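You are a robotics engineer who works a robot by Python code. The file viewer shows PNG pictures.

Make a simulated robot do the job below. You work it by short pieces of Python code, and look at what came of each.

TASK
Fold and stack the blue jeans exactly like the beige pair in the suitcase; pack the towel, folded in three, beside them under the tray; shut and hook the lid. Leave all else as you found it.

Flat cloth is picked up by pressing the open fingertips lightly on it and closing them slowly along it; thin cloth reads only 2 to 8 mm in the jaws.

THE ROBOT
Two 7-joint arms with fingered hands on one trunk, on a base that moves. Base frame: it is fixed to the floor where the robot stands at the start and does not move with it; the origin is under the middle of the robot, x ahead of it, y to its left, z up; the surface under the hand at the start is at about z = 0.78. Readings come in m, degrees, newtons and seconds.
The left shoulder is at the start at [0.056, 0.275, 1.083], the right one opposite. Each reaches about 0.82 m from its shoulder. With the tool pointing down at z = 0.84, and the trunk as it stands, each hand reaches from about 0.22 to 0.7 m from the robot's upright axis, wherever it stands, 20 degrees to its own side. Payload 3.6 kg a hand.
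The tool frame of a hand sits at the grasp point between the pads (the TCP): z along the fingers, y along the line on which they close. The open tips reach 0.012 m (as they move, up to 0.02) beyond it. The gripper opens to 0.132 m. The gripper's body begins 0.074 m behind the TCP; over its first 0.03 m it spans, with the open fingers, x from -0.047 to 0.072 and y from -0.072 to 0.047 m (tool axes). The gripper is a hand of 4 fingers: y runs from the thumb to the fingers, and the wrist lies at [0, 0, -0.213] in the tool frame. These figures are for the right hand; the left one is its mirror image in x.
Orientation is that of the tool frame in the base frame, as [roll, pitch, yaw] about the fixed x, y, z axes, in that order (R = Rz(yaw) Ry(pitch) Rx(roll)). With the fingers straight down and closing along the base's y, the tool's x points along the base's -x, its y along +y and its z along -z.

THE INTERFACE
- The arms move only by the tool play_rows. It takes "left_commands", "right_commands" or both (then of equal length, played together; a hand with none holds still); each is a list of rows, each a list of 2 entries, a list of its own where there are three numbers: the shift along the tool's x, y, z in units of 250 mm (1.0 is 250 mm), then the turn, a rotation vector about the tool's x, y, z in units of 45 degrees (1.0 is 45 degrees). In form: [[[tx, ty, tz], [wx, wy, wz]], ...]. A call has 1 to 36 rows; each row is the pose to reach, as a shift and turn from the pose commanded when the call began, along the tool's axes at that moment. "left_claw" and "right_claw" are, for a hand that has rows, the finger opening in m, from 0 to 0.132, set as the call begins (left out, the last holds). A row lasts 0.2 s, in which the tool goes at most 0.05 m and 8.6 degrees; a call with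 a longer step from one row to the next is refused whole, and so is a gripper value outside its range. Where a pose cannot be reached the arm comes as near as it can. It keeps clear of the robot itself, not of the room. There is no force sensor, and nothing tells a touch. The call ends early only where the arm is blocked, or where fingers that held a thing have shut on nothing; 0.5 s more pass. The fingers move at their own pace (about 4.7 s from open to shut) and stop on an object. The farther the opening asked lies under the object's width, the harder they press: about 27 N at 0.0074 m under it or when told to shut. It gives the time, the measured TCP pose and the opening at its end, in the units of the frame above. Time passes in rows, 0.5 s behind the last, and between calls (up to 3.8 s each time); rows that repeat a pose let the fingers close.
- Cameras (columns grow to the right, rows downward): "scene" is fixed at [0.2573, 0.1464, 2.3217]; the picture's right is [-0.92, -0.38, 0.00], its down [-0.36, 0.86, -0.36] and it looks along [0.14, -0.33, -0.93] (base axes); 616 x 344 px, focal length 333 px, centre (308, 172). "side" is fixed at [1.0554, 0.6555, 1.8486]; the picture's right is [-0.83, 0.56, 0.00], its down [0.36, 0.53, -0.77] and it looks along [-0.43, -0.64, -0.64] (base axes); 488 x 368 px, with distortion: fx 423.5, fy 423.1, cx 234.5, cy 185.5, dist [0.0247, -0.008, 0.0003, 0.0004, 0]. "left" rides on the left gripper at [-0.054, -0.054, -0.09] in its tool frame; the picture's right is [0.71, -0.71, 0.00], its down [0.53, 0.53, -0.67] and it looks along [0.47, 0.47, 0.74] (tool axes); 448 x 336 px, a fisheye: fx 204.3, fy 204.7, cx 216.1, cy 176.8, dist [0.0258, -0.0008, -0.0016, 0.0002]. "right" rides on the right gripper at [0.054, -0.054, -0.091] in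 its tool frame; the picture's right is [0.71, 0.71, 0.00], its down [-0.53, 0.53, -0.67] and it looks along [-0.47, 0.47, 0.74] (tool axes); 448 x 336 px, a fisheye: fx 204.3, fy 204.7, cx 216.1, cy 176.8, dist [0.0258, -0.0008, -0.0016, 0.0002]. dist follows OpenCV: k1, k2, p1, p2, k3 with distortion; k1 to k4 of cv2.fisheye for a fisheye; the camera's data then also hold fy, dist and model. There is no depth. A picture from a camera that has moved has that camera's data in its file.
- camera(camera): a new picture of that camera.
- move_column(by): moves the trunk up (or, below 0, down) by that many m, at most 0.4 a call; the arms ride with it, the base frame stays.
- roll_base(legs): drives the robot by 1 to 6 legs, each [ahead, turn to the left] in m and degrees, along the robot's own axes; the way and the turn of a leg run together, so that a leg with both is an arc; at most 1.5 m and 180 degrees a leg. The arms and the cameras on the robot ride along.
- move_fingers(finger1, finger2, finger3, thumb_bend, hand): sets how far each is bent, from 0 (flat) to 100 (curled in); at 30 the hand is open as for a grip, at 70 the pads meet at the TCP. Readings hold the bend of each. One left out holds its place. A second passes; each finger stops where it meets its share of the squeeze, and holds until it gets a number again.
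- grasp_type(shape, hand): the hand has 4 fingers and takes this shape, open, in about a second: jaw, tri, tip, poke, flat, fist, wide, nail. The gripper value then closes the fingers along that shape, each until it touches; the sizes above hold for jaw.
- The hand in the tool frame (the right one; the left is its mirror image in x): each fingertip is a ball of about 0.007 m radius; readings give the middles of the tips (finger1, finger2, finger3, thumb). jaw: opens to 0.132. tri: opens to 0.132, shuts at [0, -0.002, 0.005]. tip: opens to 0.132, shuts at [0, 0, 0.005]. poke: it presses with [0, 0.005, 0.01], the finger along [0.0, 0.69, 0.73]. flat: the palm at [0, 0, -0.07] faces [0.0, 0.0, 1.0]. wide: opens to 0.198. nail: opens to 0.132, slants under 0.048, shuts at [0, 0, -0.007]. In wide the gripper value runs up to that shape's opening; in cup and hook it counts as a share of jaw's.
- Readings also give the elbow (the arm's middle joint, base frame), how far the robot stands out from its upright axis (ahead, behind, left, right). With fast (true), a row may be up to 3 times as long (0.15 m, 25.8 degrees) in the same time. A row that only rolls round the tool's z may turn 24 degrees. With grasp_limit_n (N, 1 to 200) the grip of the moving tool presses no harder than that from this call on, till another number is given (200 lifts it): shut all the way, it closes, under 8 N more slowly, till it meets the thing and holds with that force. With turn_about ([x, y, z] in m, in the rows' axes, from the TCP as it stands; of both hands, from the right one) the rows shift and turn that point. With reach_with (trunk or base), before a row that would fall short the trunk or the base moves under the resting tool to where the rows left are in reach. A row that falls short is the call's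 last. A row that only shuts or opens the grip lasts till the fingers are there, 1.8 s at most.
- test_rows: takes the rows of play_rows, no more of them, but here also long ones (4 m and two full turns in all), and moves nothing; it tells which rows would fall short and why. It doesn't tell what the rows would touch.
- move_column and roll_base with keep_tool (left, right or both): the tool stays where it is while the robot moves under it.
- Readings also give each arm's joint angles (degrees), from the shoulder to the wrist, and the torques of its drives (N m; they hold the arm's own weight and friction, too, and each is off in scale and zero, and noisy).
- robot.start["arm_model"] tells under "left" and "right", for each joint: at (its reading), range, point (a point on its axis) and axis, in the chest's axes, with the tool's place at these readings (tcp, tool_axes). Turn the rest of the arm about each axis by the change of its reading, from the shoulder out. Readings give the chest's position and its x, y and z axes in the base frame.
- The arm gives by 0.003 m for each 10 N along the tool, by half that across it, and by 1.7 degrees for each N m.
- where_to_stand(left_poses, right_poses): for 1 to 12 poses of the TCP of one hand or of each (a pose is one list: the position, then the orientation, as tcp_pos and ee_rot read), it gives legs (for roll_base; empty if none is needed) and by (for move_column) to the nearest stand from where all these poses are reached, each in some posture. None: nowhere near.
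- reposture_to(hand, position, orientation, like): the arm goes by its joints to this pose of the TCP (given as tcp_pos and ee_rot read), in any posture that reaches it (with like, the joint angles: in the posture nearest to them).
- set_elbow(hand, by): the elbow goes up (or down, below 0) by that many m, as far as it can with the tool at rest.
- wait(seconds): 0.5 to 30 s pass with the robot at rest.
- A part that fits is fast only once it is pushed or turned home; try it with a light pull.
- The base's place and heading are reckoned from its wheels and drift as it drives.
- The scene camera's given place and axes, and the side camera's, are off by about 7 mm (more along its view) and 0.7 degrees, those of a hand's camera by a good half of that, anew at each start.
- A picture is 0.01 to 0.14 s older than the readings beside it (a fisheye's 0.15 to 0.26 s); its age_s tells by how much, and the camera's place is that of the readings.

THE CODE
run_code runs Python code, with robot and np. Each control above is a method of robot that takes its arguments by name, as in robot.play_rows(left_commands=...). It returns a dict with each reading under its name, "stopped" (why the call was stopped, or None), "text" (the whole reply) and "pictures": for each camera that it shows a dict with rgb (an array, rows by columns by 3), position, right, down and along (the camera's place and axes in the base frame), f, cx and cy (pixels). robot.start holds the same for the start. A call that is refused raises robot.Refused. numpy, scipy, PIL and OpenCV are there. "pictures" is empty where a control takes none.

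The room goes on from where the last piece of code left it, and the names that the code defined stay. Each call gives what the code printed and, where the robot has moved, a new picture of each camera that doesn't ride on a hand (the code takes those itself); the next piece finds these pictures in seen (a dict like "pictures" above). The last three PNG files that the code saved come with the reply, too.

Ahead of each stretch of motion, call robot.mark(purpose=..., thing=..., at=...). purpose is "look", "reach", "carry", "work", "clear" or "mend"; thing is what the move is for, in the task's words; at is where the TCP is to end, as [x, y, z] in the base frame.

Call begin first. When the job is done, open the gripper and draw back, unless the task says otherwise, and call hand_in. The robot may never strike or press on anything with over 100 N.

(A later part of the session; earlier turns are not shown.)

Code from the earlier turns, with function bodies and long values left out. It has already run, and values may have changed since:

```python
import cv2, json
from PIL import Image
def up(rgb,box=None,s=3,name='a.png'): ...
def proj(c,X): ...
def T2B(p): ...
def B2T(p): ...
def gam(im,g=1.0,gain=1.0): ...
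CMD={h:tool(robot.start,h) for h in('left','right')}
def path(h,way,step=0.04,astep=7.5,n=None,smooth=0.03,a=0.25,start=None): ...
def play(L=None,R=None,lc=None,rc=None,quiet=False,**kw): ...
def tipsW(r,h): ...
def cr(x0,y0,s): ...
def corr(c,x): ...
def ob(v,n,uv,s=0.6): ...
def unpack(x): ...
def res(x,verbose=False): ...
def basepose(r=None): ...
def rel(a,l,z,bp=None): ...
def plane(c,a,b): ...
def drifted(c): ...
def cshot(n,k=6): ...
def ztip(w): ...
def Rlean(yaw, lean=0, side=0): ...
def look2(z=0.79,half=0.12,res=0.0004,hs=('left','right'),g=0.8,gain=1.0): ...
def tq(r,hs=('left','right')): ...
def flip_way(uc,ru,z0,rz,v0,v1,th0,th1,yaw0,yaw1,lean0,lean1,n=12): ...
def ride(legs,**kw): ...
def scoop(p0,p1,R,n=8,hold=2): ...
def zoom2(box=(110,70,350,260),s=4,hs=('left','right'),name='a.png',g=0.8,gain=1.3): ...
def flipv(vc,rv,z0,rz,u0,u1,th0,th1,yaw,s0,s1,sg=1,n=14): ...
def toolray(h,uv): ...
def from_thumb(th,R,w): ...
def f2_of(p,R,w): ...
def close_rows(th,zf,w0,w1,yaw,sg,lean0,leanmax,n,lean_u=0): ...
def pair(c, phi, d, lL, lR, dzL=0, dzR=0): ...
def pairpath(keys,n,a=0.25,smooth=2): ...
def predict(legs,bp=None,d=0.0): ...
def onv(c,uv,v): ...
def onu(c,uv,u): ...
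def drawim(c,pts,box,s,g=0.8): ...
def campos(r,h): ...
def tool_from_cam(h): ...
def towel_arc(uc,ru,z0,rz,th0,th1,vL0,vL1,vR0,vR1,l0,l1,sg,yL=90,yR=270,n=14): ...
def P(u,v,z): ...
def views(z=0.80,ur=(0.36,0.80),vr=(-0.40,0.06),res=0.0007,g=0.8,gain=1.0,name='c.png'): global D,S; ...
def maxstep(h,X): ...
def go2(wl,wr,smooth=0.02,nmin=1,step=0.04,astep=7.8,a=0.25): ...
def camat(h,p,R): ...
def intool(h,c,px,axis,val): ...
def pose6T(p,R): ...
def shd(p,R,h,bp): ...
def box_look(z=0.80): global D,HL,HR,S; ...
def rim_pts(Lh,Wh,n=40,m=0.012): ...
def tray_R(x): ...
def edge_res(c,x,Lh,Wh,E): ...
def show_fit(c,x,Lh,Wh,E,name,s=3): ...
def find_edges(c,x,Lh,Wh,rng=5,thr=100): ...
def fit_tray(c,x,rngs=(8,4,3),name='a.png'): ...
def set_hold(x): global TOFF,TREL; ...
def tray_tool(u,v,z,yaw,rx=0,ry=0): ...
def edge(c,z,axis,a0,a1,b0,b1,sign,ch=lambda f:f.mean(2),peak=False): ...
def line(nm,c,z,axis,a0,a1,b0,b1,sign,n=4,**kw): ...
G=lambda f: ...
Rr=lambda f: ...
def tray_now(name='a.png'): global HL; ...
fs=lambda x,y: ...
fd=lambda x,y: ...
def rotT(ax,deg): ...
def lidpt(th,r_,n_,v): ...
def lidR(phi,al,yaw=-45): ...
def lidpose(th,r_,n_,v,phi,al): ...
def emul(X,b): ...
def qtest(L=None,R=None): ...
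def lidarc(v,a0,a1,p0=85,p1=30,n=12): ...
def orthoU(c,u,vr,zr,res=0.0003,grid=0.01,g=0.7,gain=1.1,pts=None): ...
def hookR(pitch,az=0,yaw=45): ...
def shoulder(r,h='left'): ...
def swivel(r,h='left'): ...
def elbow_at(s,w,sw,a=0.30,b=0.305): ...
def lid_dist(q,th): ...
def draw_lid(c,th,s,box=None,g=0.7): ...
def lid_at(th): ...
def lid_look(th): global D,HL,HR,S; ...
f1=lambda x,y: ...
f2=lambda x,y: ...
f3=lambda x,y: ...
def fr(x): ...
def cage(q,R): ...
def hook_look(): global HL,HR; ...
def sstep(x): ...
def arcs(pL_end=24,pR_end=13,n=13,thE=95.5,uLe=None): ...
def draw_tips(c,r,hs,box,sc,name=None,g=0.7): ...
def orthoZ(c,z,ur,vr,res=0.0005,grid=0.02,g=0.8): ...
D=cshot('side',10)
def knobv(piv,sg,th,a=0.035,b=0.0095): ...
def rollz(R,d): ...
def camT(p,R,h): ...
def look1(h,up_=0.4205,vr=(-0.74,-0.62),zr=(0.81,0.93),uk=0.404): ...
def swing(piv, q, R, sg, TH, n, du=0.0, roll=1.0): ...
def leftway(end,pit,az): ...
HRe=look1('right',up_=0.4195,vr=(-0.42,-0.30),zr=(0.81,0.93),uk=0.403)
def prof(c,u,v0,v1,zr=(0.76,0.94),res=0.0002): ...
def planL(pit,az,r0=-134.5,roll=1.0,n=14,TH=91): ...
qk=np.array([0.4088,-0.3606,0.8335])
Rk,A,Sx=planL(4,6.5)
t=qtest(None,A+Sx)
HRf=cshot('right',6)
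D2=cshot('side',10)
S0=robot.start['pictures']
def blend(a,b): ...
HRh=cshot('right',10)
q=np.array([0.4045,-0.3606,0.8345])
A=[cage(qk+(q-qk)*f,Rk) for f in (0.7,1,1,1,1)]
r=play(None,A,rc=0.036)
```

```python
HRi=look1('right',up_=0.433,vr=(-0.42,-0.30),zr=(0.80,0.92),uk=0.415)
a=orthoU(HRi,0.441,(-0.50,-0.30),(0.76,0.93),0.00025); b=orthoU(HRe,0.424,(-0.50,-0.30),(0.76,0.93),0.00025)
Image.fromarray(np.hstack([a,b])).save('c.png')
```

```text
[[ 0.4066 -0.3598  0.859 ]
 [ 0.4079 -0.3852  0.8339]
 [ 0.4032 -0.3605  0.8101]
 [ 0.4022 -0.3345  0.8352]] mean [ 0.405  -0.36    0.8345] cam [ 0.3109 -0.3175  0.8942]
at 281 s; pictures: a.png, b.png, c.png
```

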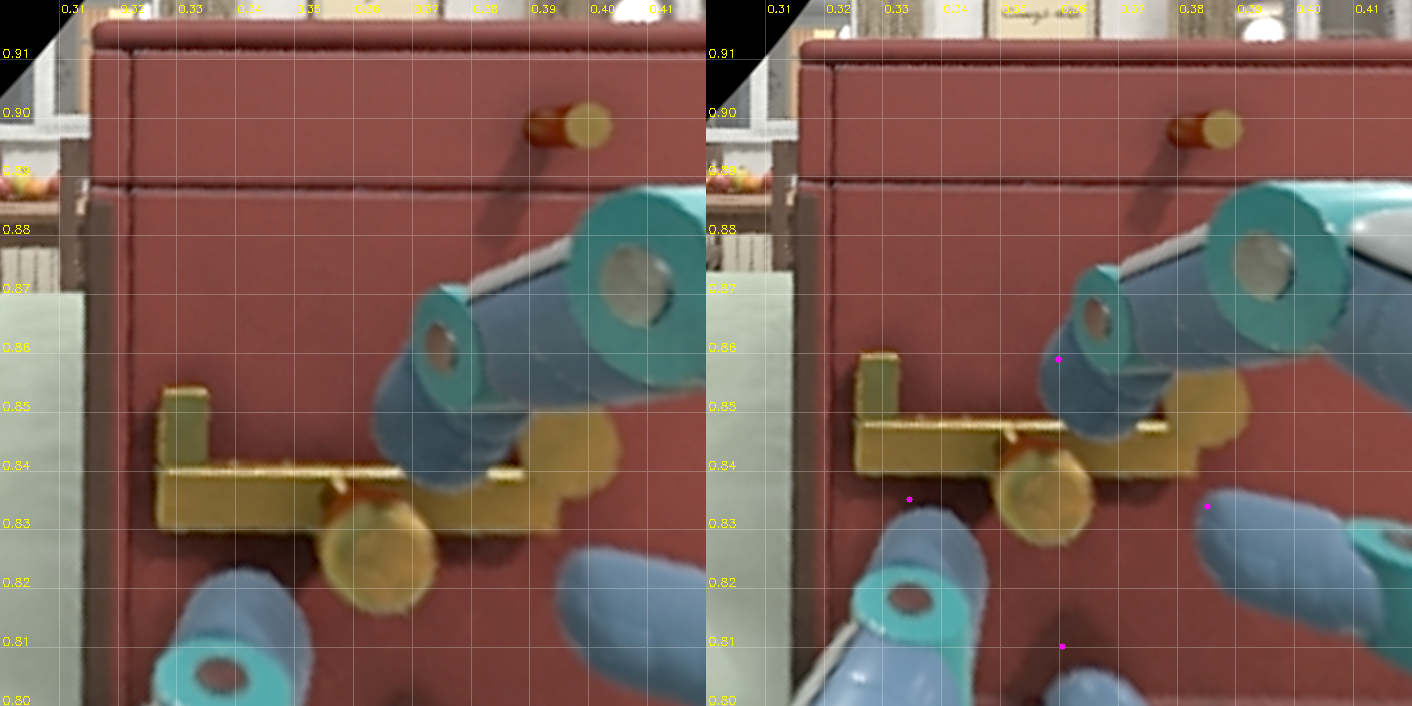

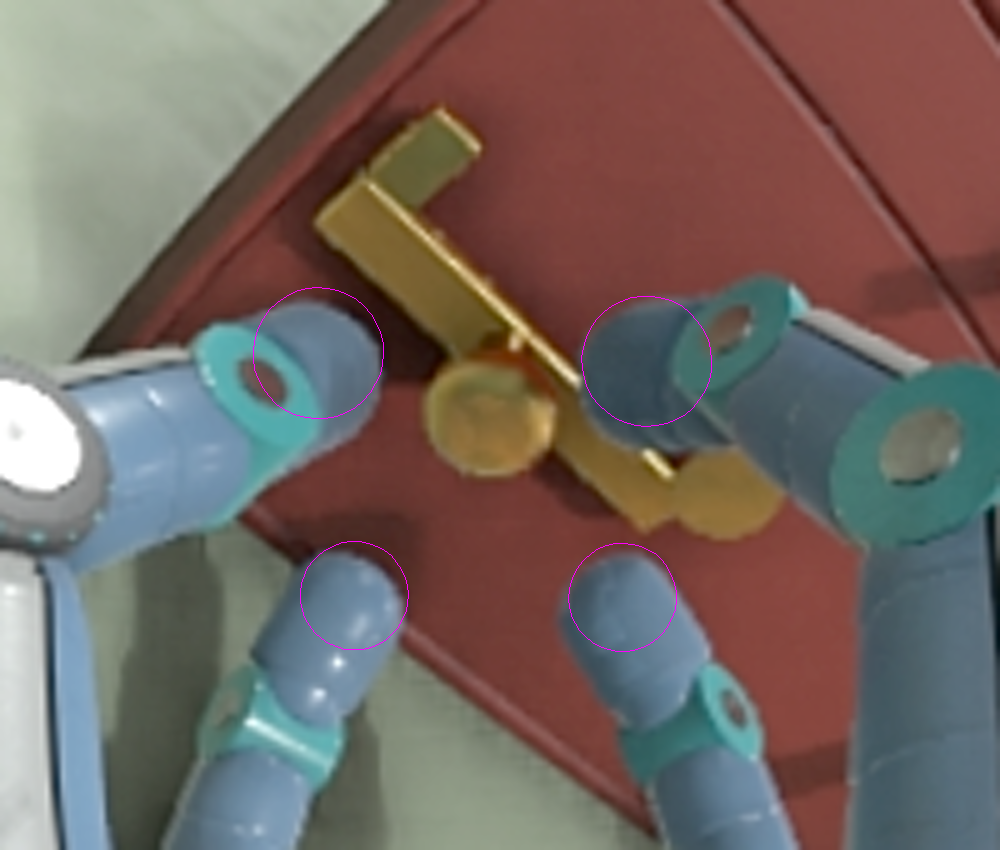

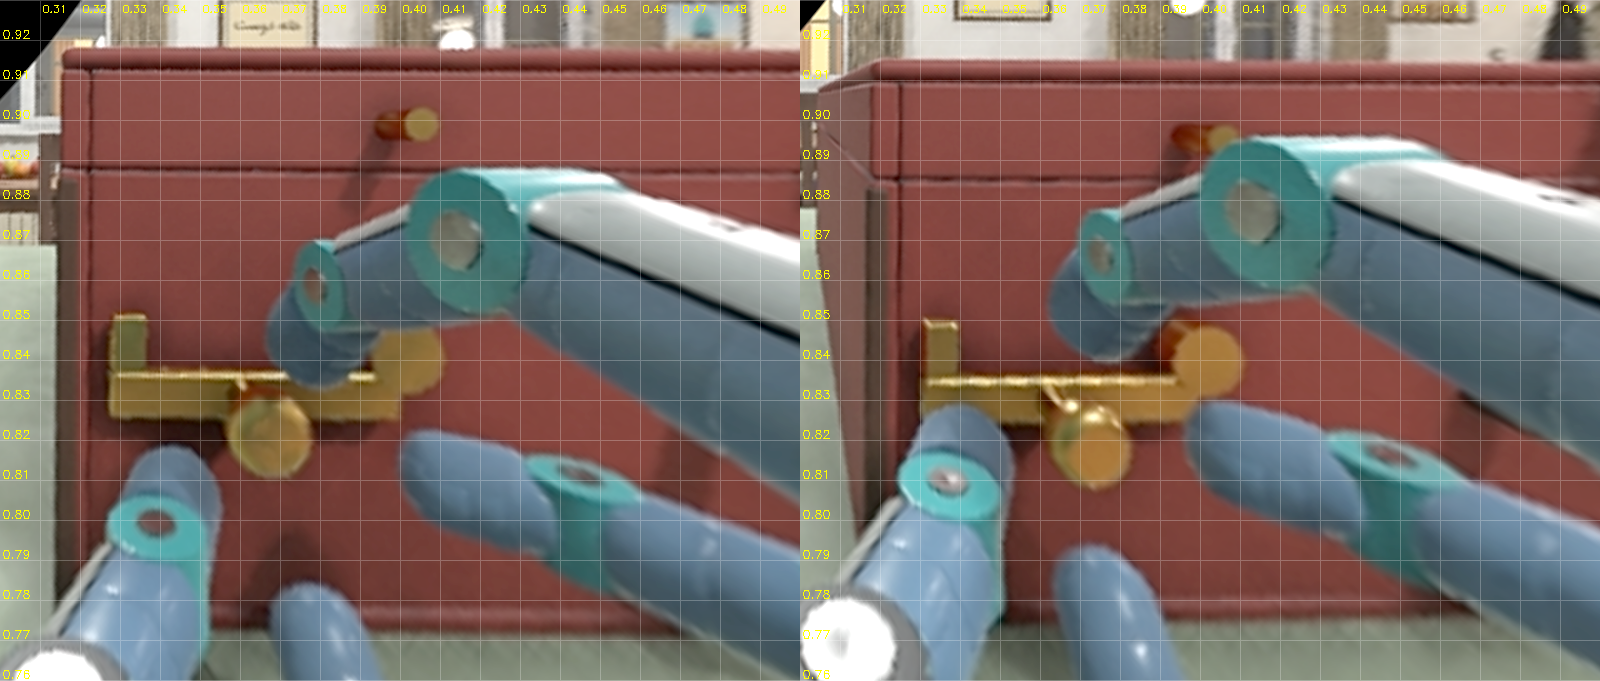

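```python
qk=np.array([0.4226,-0.358,0.8362])
pivL=np.array([-0.3935,0.8465])
A=[cage(np.array(p),Rk) for p in ([0.406,-0.3588,0.8358],[0.4095,-0.358,0.8362],[0.4135,-0.358,0.8362],[0.417,-0.358,0.8362],[0.4185,-0.358,0.8362])]
B=[cage(np.array([u,qk[1],qk[2]]),Rk) for u in (0.4200,0.4215,0.4226,0.4226,0.4226)]
Sx=swing(pivL,qk,Rk,1,92,15,du=-0.0007)
t=qtest(None,A+B+Sx); print(t); assert 'every row is in reach' in t
r=play(None,A)
tq(r,['right'])
HRj=look1('right',up_=0.431,vr=(-0.42,-0.30),zr=(0.80,0.92),uk=0.413)
```

```text
every row is in reach
right T [ 0.4137 -0.3584  0.8358] err [ 0.2  0.2 -0.7] rot err 0.1 w 0.0365 elbT [-0.075 -0.358  0.766] q [19.3, -0.2, -48.7, 103.0, -146.4, 27.8, -109.6]
t 282.7 stopped None base [0.0331, -0.1449, -83.2] chest [0.0358, -0.1566, 1.067]
right tq [7.34, -5.55, 1.12, 4.57, 0.02, -0.59, 0.07] tips [[0.0249, -0.0006, 0.0052], [0.0, 0.025, 0.0053], [-0.0241, 0.0001, 0.0051], [0.0008, -0.0261, 0.0053]] bend [59.0, 59.0, 59.0, 59.0]
[[ 0.4206 -0.3573  0.8603]
 [ 0.4218 -0.3827  0.8352]
 [ 0.4171 -0.3579  0.8114]
 [ 0.4162 -0.3319  0.8365]] mean [ 0.4189 -0.3574  0.8358] cam [ 0.3248 -0.3148  0.8959]
at 283 s; pictures: scene, side, a.png, b.png
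```

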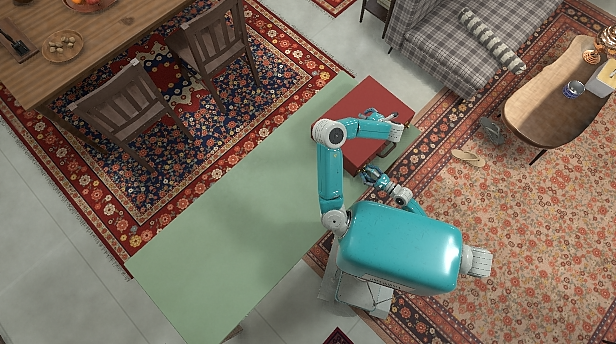

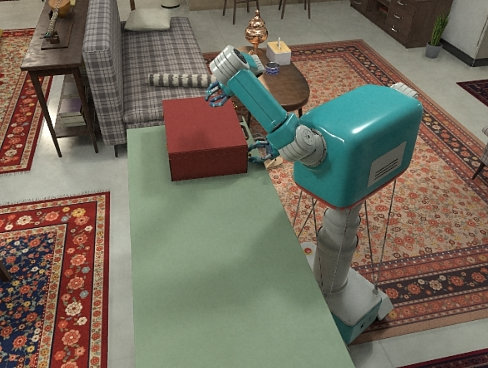

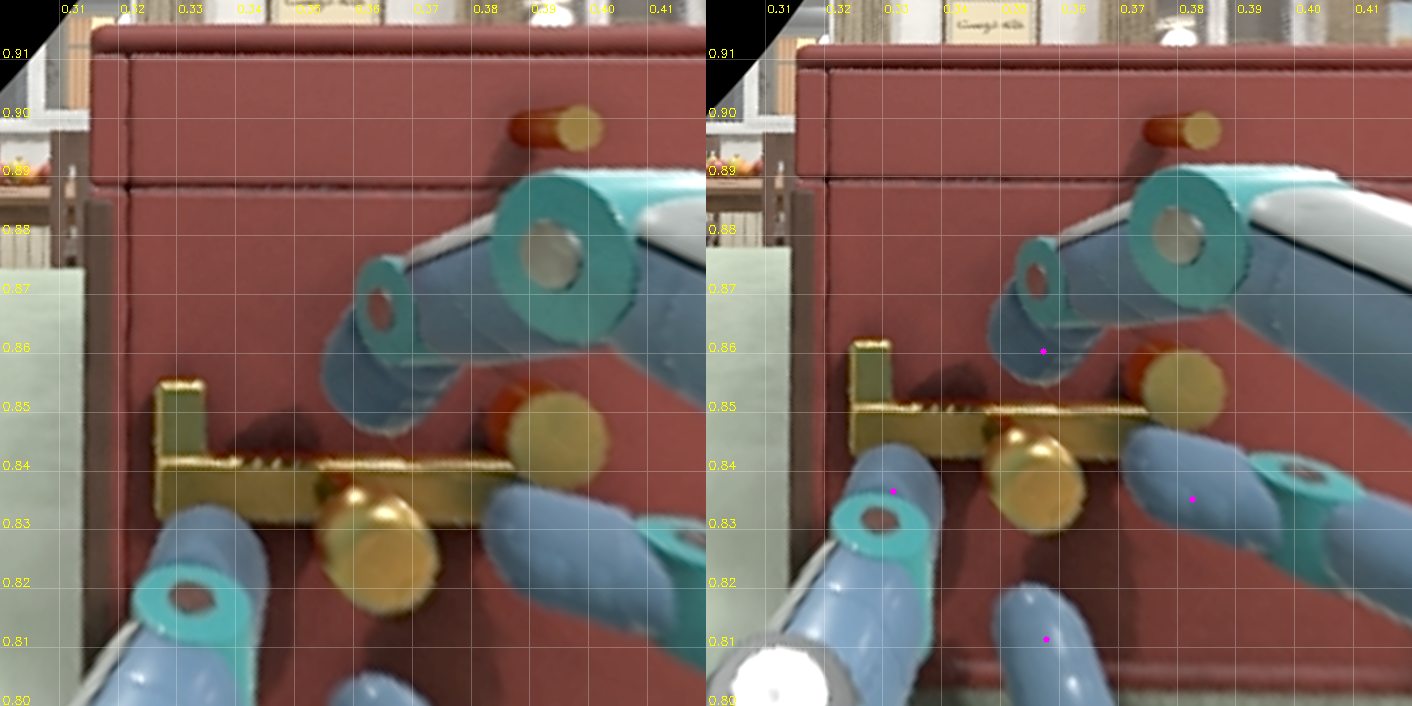

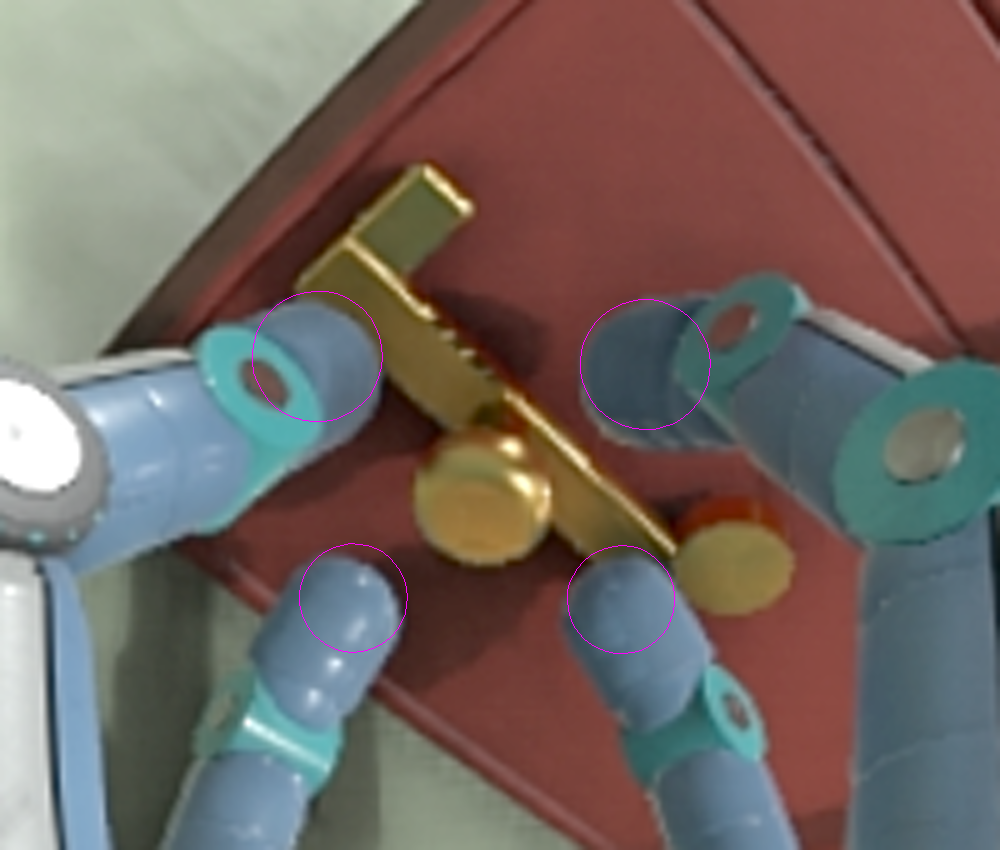

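```python
qk=np.array([0.4226,-0.3576,0.8364])
B=[cage(np.array([u,qk[1],qk[2]]),Rk) for u in (0.4200,0.4215,0.4226,0.4226,0.4226,0.4226)]
r=play(None,B,rc=0.0,grasp_limit_n=14)
tq(r,['right'])
HRk=look1('right',up_=0.431,vr=(-0.42,-0.30),zr=(0.80,0.92),uk=0.413)
```

```text
right T [ 0.4167 -0.3599  0.8362] err [-0.9 -1.8 -0.5] rot err 0.3 w 0.0114 elbT [-0.072 -0.358  0.766] q [19.7, -0.7, -48.5, 102.4, -146.5, 27.6, -109.6]
t 284.3 stopped None base [0.0331, -0.1449, -83.2] chest [0.0354, -0.1567, 1.067]
right tq [7.4, -6.49, -0.36, 4.58, 0.27, -0.59, 0.04] tips [[0.0119, 0.0002, 0.0063], [0.0009, 0.0082, 0.0053], [-0.0087, 0.0004, 0.006], [0.0002, -0.0166, 0.0047]] bend [67.0, 69.0, 68.0, 64.0]
[[ 0.4238 -0.3595  0.8476]
 [ 0.4229 -0.3675  0.8367]
 [ 0.4221 -0.3597  0.8271]
 [ 0.4196 -0.3429  0.8362]] mean [ 0.4221 -0.3574  0.8369] cam [ 0.3277 -0.316   0.896 ]
at 284 s; pictures: scene, side, a.png, b.png
```

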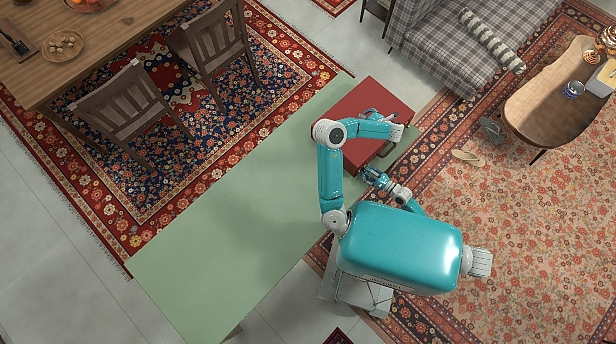

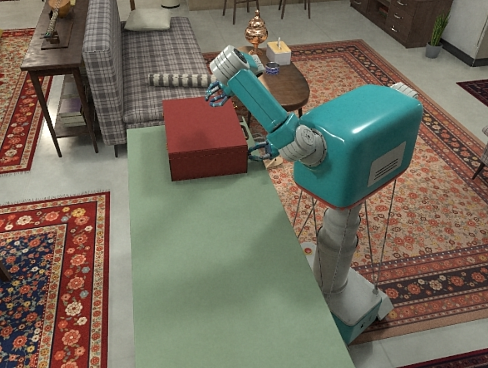

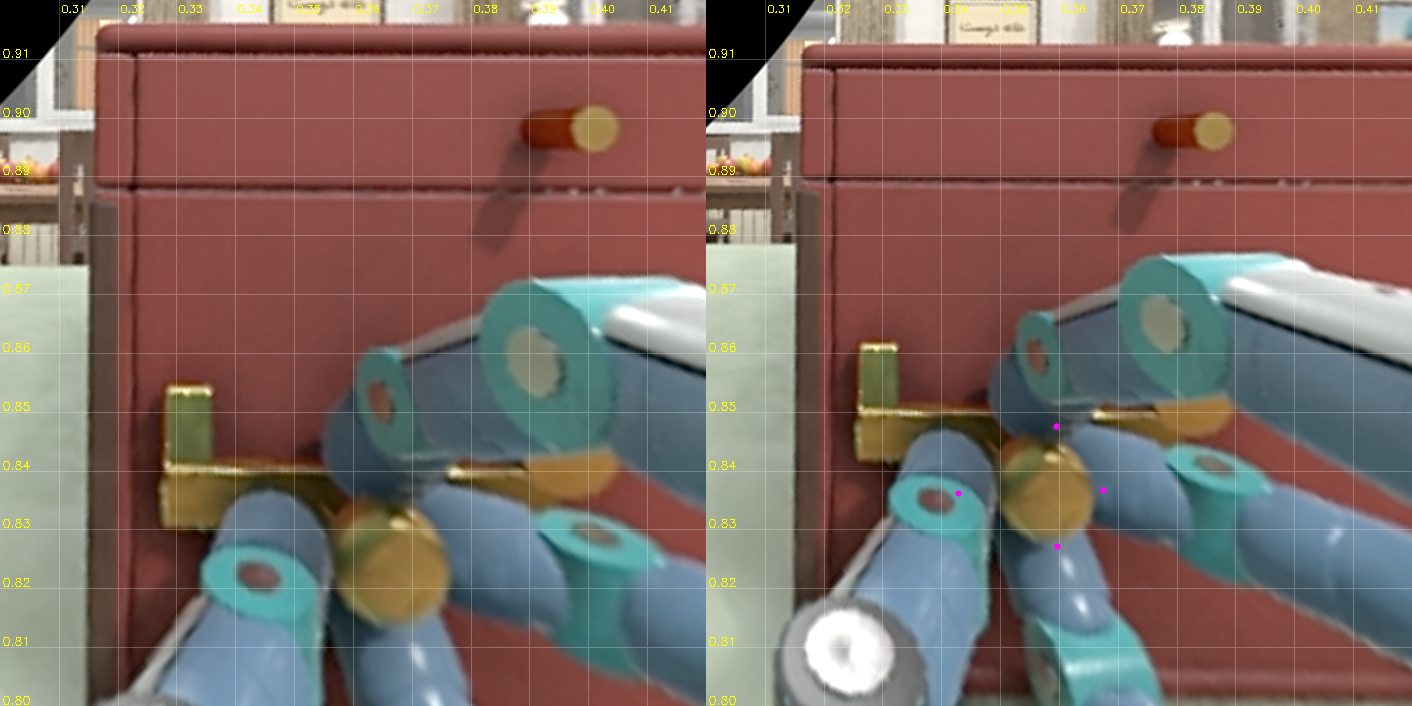

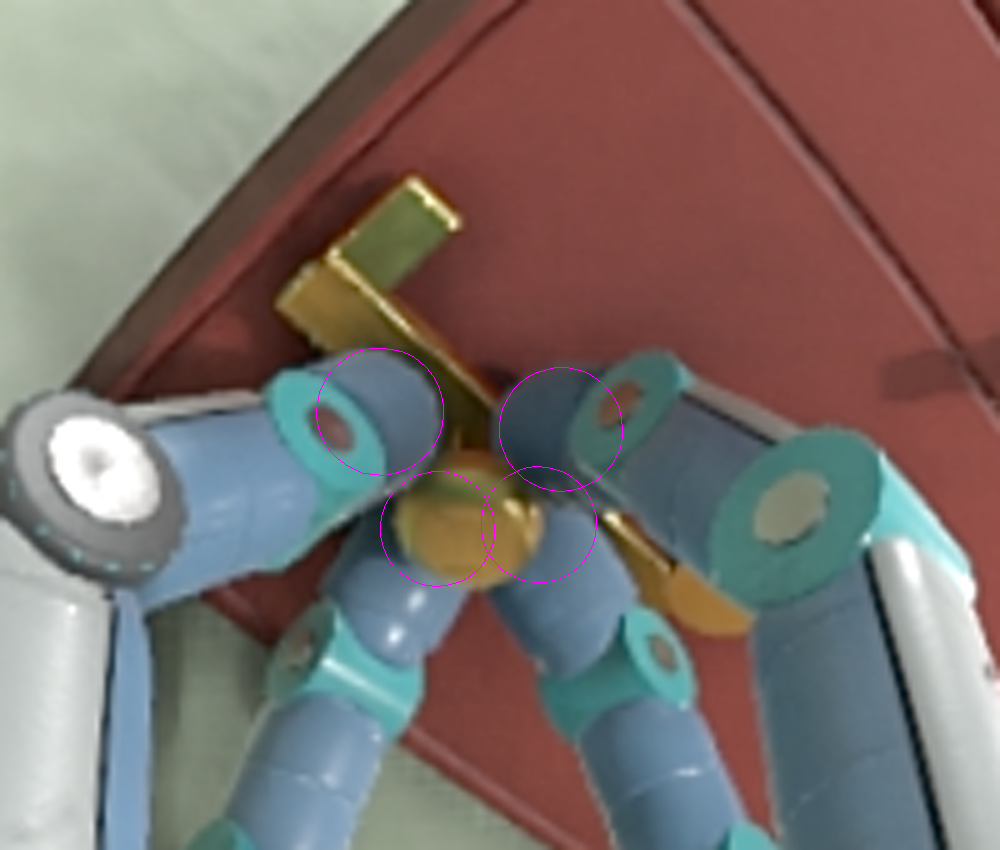

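```python
pivL=np.array([-0.3943,0.8463])
Sx=swing(pivL,qk,Rk,1,91,15,du=-0.0007)
print(maxstep('right',Sx),B2T(Sx[-1][0]+Sx[-1][1][:,2]*0.005))
assert 'every row is in reach' in qtest(None,Sx)
robot.mark(purpose='work',thing='left hook of the lid',at=[float(x) for x in Sx[-1][0]])
r=play(None,Sx)
tq(r,['right'])
HRl=look1('right',up_=0.430,vr=(-0.45,-0.33),zr=(0.81,0.93),uk=0.412)
```

```text
(np.float64(0.005), np.float64(6.8)) [ 0.4219 -0.385   0.8832]
right T [ 0.4168 -0.3831  0.8815] err [-0.1  2.5 -2. ] rot err 0.3 w 0.0128 elbT [-0.051 -0.35   0.771] q [20.3, -5.2, -40.3, 106.2, -142.9, 38.8, -23.9]
t 287.8 stopped None base [0.0331, -0.1449, -83.2] chest [0.036, -0.156, 1.0675]
right tq [8.69, -6.18, 3.61, 5.89, -0.31, -1.91, 0.15] tips [[0.0087, -0.0003, 0.0038], [0.0004, 0.0065, 0.0044], [-0.0066, 0.0007, 0.0044], [-0.0002, -0.0109, 0.0025]] bend [69.0, 71.0, 70.0, 65.0]
[[ 0.4216 -0.3913  0.8813]
 [ 0.4207 -0.3829  0.8747]
 [ 0.4204 -0.376   0.8806]
 [ 0.4201 -0.3828  0.8922]] mean [ 0.4207 -0.3833  0.8822] cam [ 0.3399 -0.4464  0.9394]
at 288 s; pictures: scene, side, a.png, b.png
```

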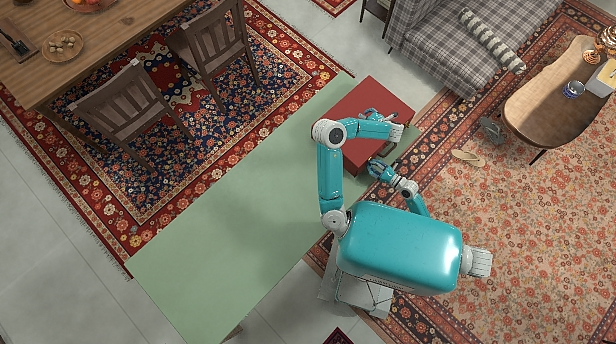

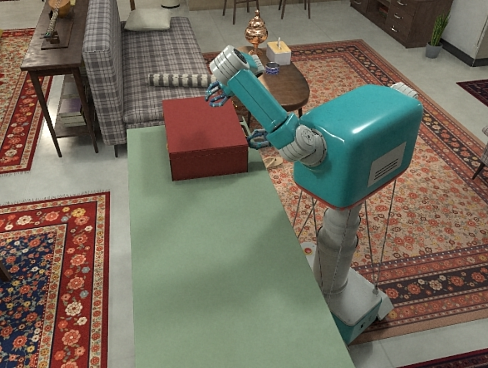

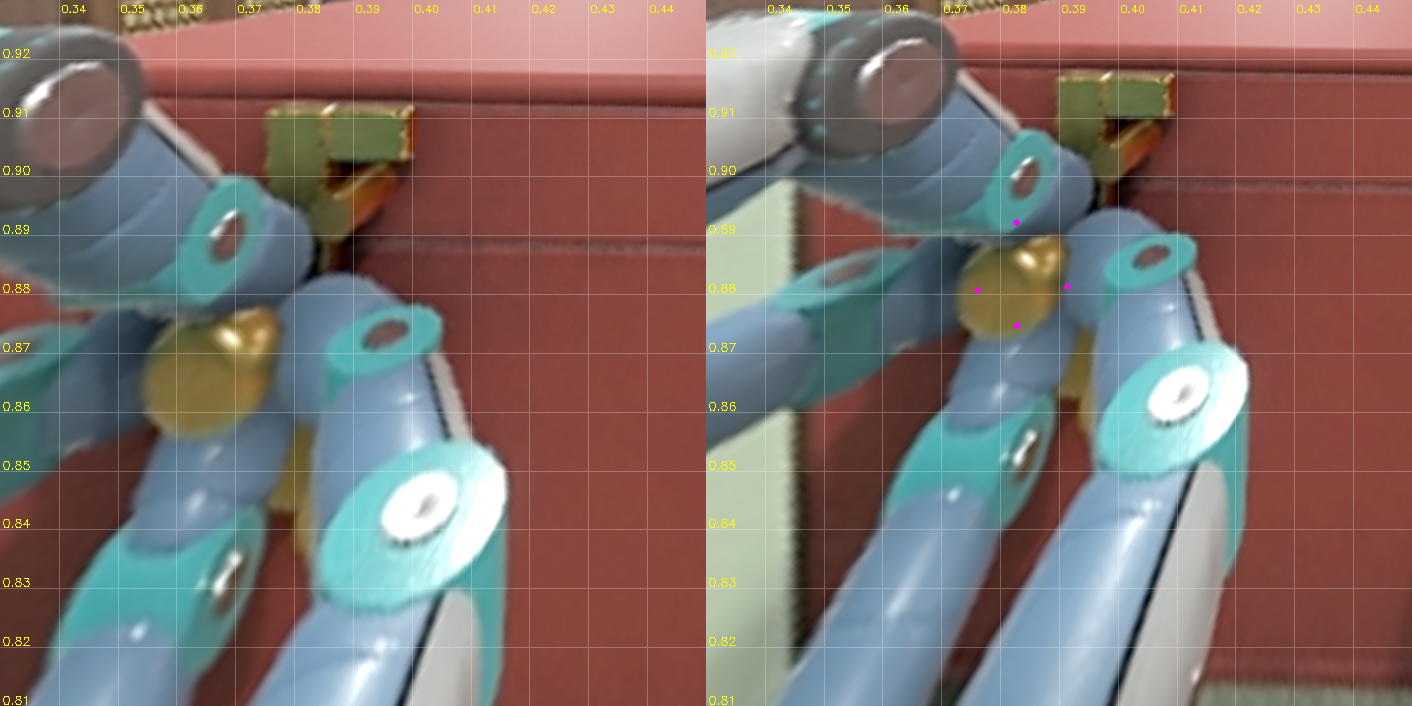

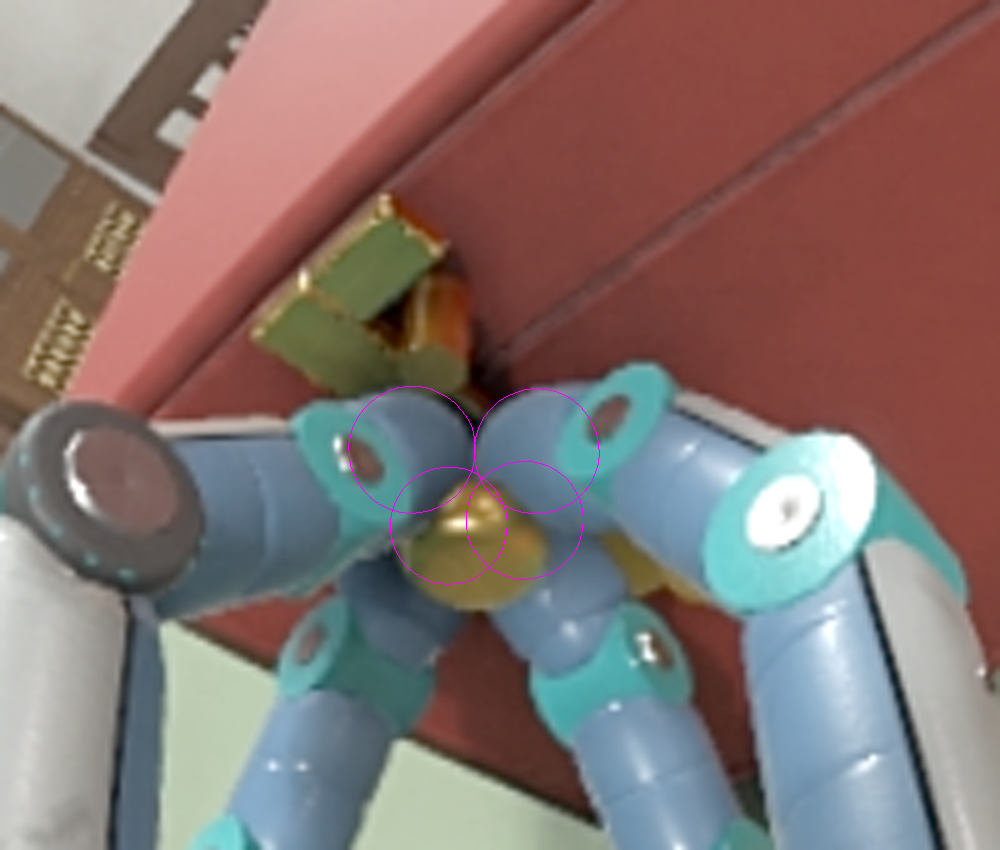

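```python
pR,RR=CMD['right']; qR=B2T(pR+RR[:,2]*0.005)
qh=qR+[0,0.0012,-0.001]
Re=rollz(hookR(8,18,45),-43.5)
hold=[cage(qR+(qh-qR)*f,RR) for f in (0.3,0.7,1.0)]
Rc=hold+[cage(qh+[-d,-d*0.11,0.0],RR) for d in (0.004,0.012,0.024)]
Rc+=path('right',[cage(qh+[-0.05,-0.012,0.004],RR),cage(np.array([0.31,-0.50,0.91]),Re)],start=Rc[-1],smooth=0.02,step=0.028)
pL,RL=CMD['left']
Lc=path('left',[cage(np.array([0.55,-0.47,1.09]),hookR(35,-15,-45))],n=len(Rc))
print(len(Rc),maxstep('right',Rc),np.round([B2T(p+R[:,2]*0.005) for p,R in Rc],3))
t=qtest(Lc,Rc); print(t); assert 'every row is in reach' in t
robot.mark(purpose='clear',thing='left hook of the lid',at=[float(x) for x in Rc[-1][0]])
r=play(Lc,Rc,lc=0.08,rc=0.08)
```

```text
13 (np.float64(0.025), np.float64(2.4)) [[ 0.422 -0.385  0.883]
 [ 0.422 -0.384  0.882]
 [ 0.422 -0.384  0.882]
 [ 0.418 -0.384  0.882]
 [ 0.41  -0.385  0.882]
 [ 0.398 -0.386  0.882]
 [ 0.386 -0.391  0.884]
 [ 0.367 -0.406  0.888]
 [ 0.354 -0.426  0.893]
 [ 0.341 -0.447  0.898]
 [ 0.329 -0.468  0.903]
 [ 0.317 -0.489  0.907]
 [ 0.31  -0.5    0.91 ]]
every row is in reach
left T [ 0.546  -0.468   1.0935] err [-0.   0.9  0.6] rot err 0.2 w 0.0794 elbT [ 0.511 -0.187  1.314] q [138.2, 48.0, -116.1, 106.1, -96.7, 90.3, -14.3]
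right T [ 0.306  -0.5011  0.9096] err [ 0.7  0.4 -1.1] rot err 0.3 w 0.0807 elbT [-0.141 -0.478  0.812] q [30.5, 21.5, -25.7, 110.5, -98.5, 50.1, -37.3]
t 291.5 stopped None base [0.0331, -0.1449, -83.2] chest [0.0358, -0.1566, 1.0675]
at 292 s; pictures: scene, side
```

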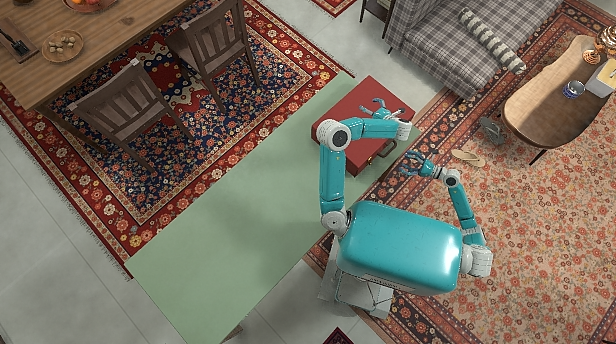

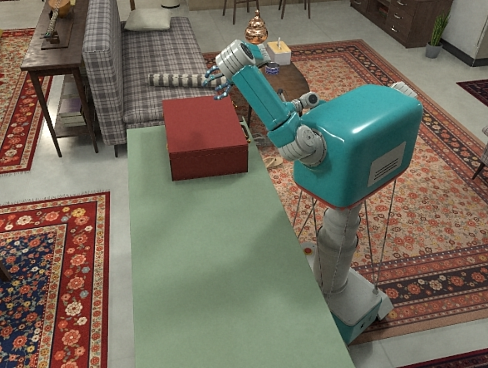

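```python
HRm=cshot('right',12); HLm=cshot('left',6)
up(np.hstack([gam(HRm['rgb'],0.7,1.1),gam(HLm['rgb'],0.7,1.1)]),None,2.1,'a.png')
Image.fromarray(orthoU(HRm,0.427,(-0.76,-0.29),(0.77,0.94),0.00028)).save('b.png')
S3=cshot('scene',6); D3=cshot('side',6)
top=np.hstack([S0['scene']['rgb'],S3['rgb']]); bot=np.hstack([S0['side']['rgb'],D3['rgb']])
bot=np.pad(bot,((0,0),(0,top.shape[1]-bot.shape[1]),(0,0)))
up(np.vstack([top,bot]),None,1.5,'c.png')
```

```text
at 292 s; pictures: a.png, b.png, c.png
```

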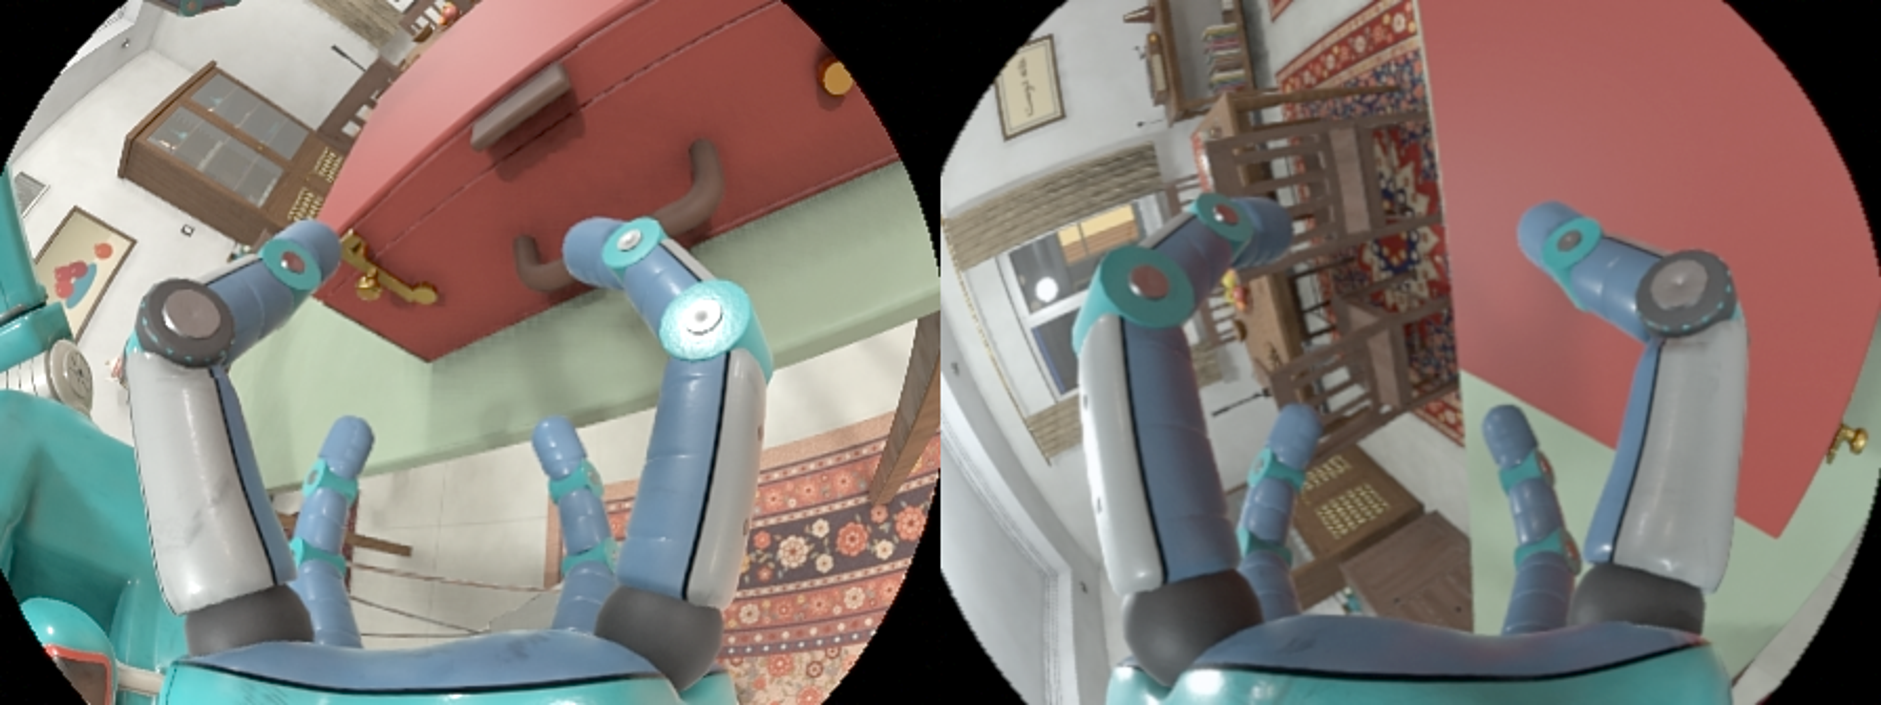

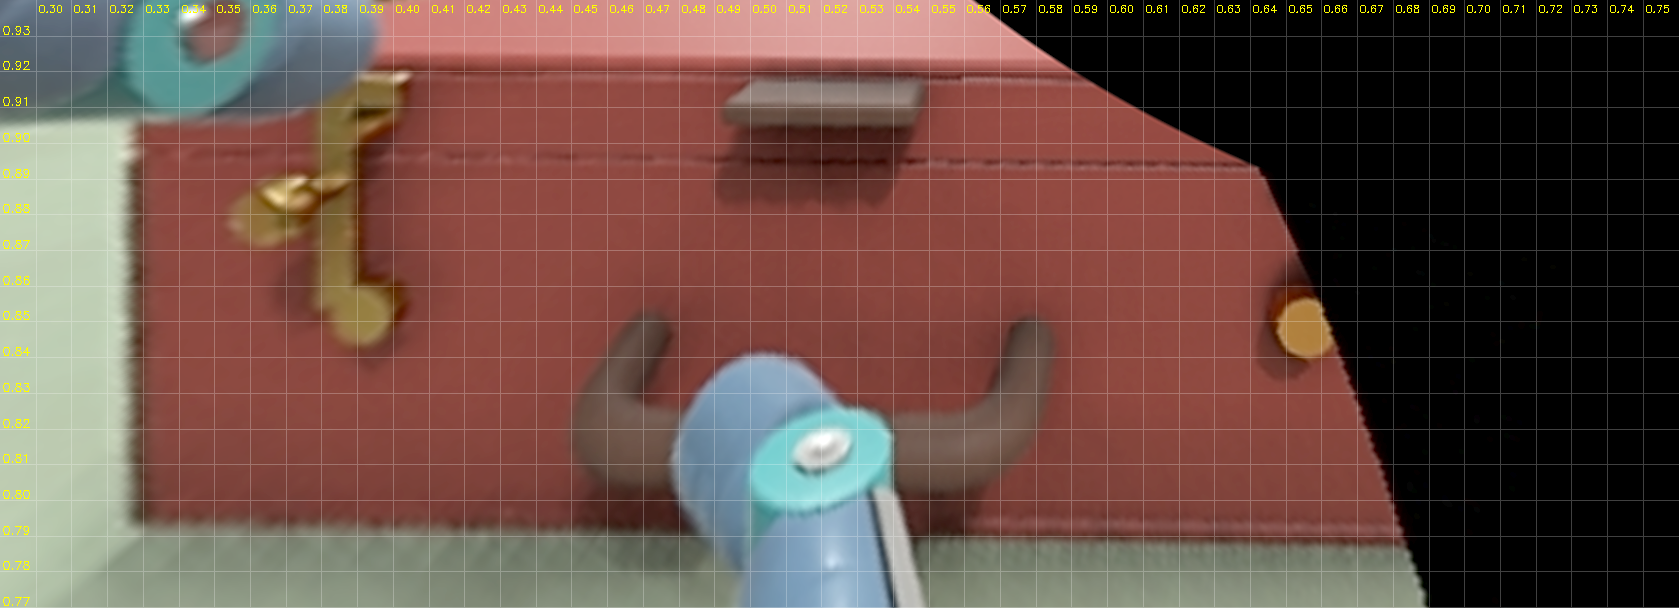

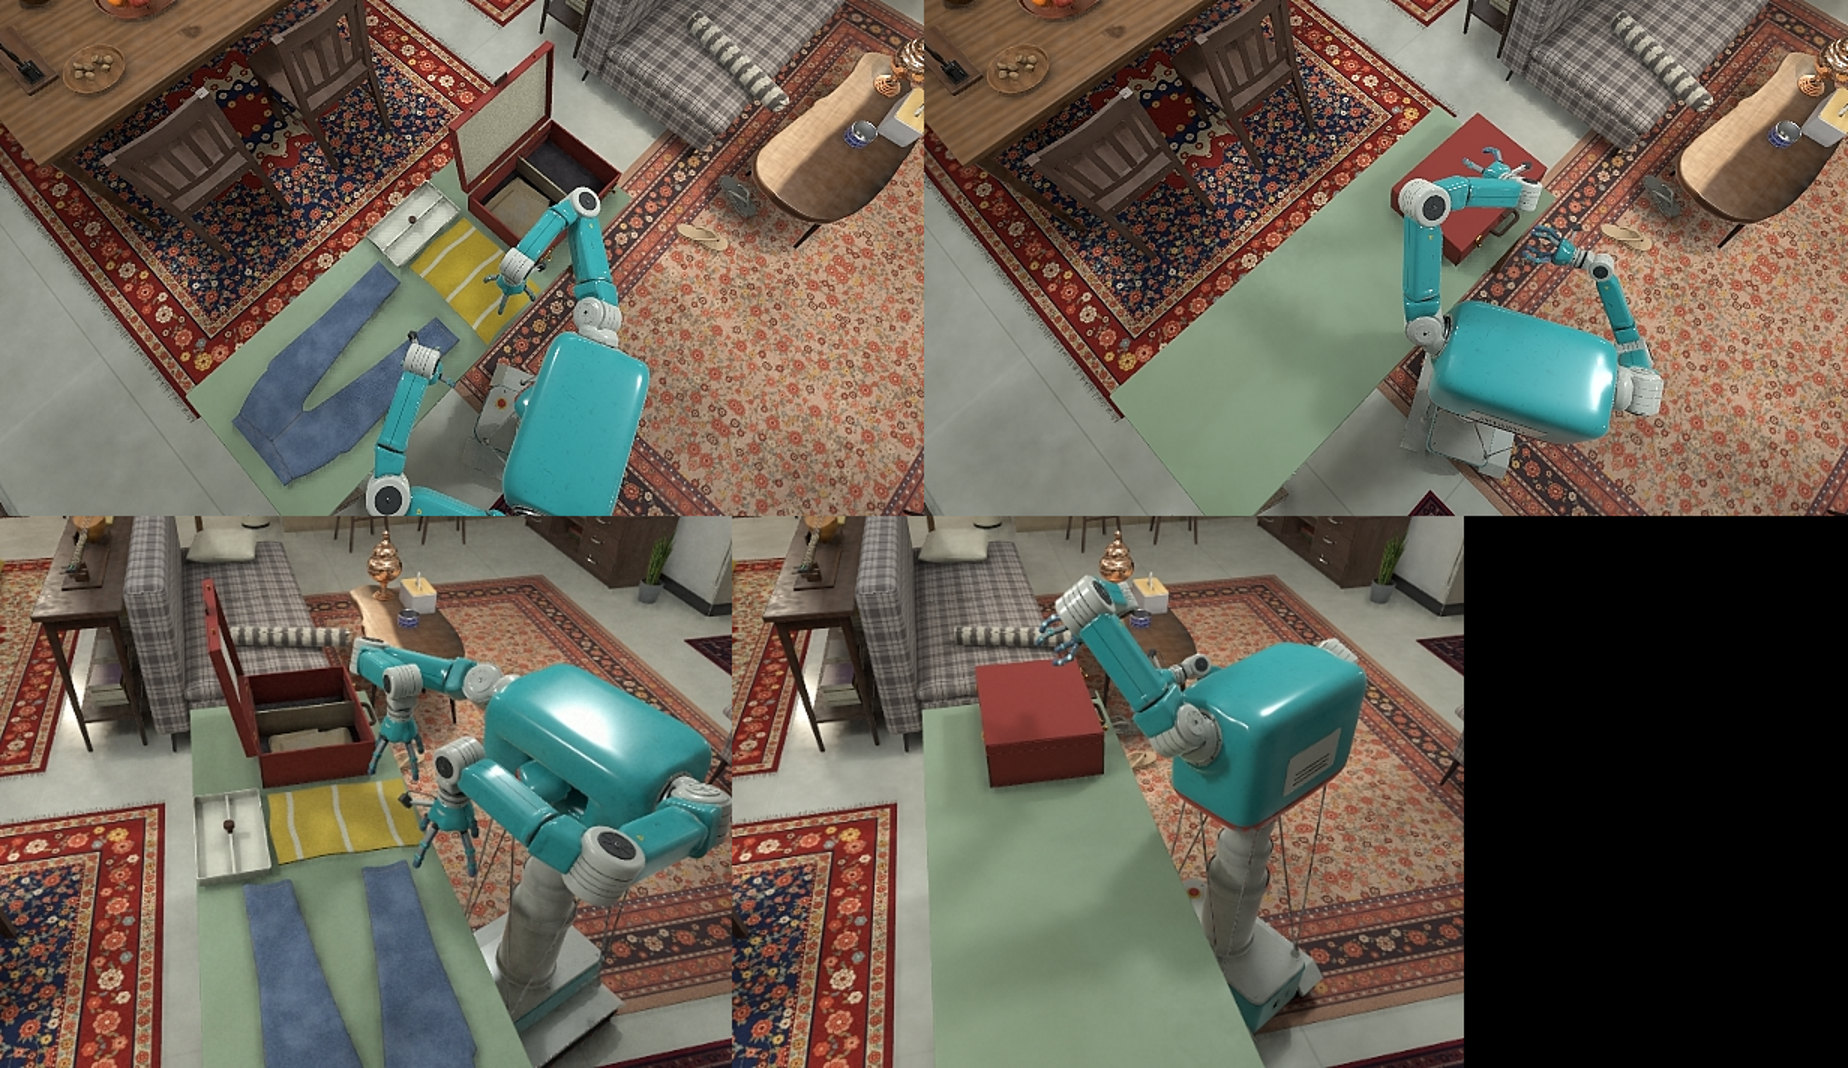

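```python
up(np.hstack([gam(c['rgb'],0.7,1.1)[190:300,320:430] for c in (HRe,HRi,HRk)]),None,5.5,'a.png')
up(np.hstack([D['rgb'][85:160,215:275],D2['rgb'][85:160,215:275],D3['rgb'][85:160,215:275]]),None,10,'b.png')
def mk(c,box,sc):
    x0,y0,x1,y1=box; im=np.ascontiguousarray(cv2.resize(gam(c['rgb'],0.7,1.1)[y0:y1,x0:x1],None,fx=sc,fy=sc,interpolation=cv2.INTER_CUBIC))
    for p,col in (((0.406,-0.668,0.887),(0,255,0)),((0.406,-0.693,0.843),(255,0,255))):
        uv=(proj(c,T2B(np.array(p)))-[x0,y0]+0.5)*sc; cv2.circle(im,tuple(int(x) for x in uv),22,col,1)
    return im
Image.fromarray(np.hstack([mk(D3,(215,85,275,160),10),mk(S3,(375,100,435,175),10)])).save('c.png')
```

```text
at 292 s; pictures: a.png, b.png, c.png
```

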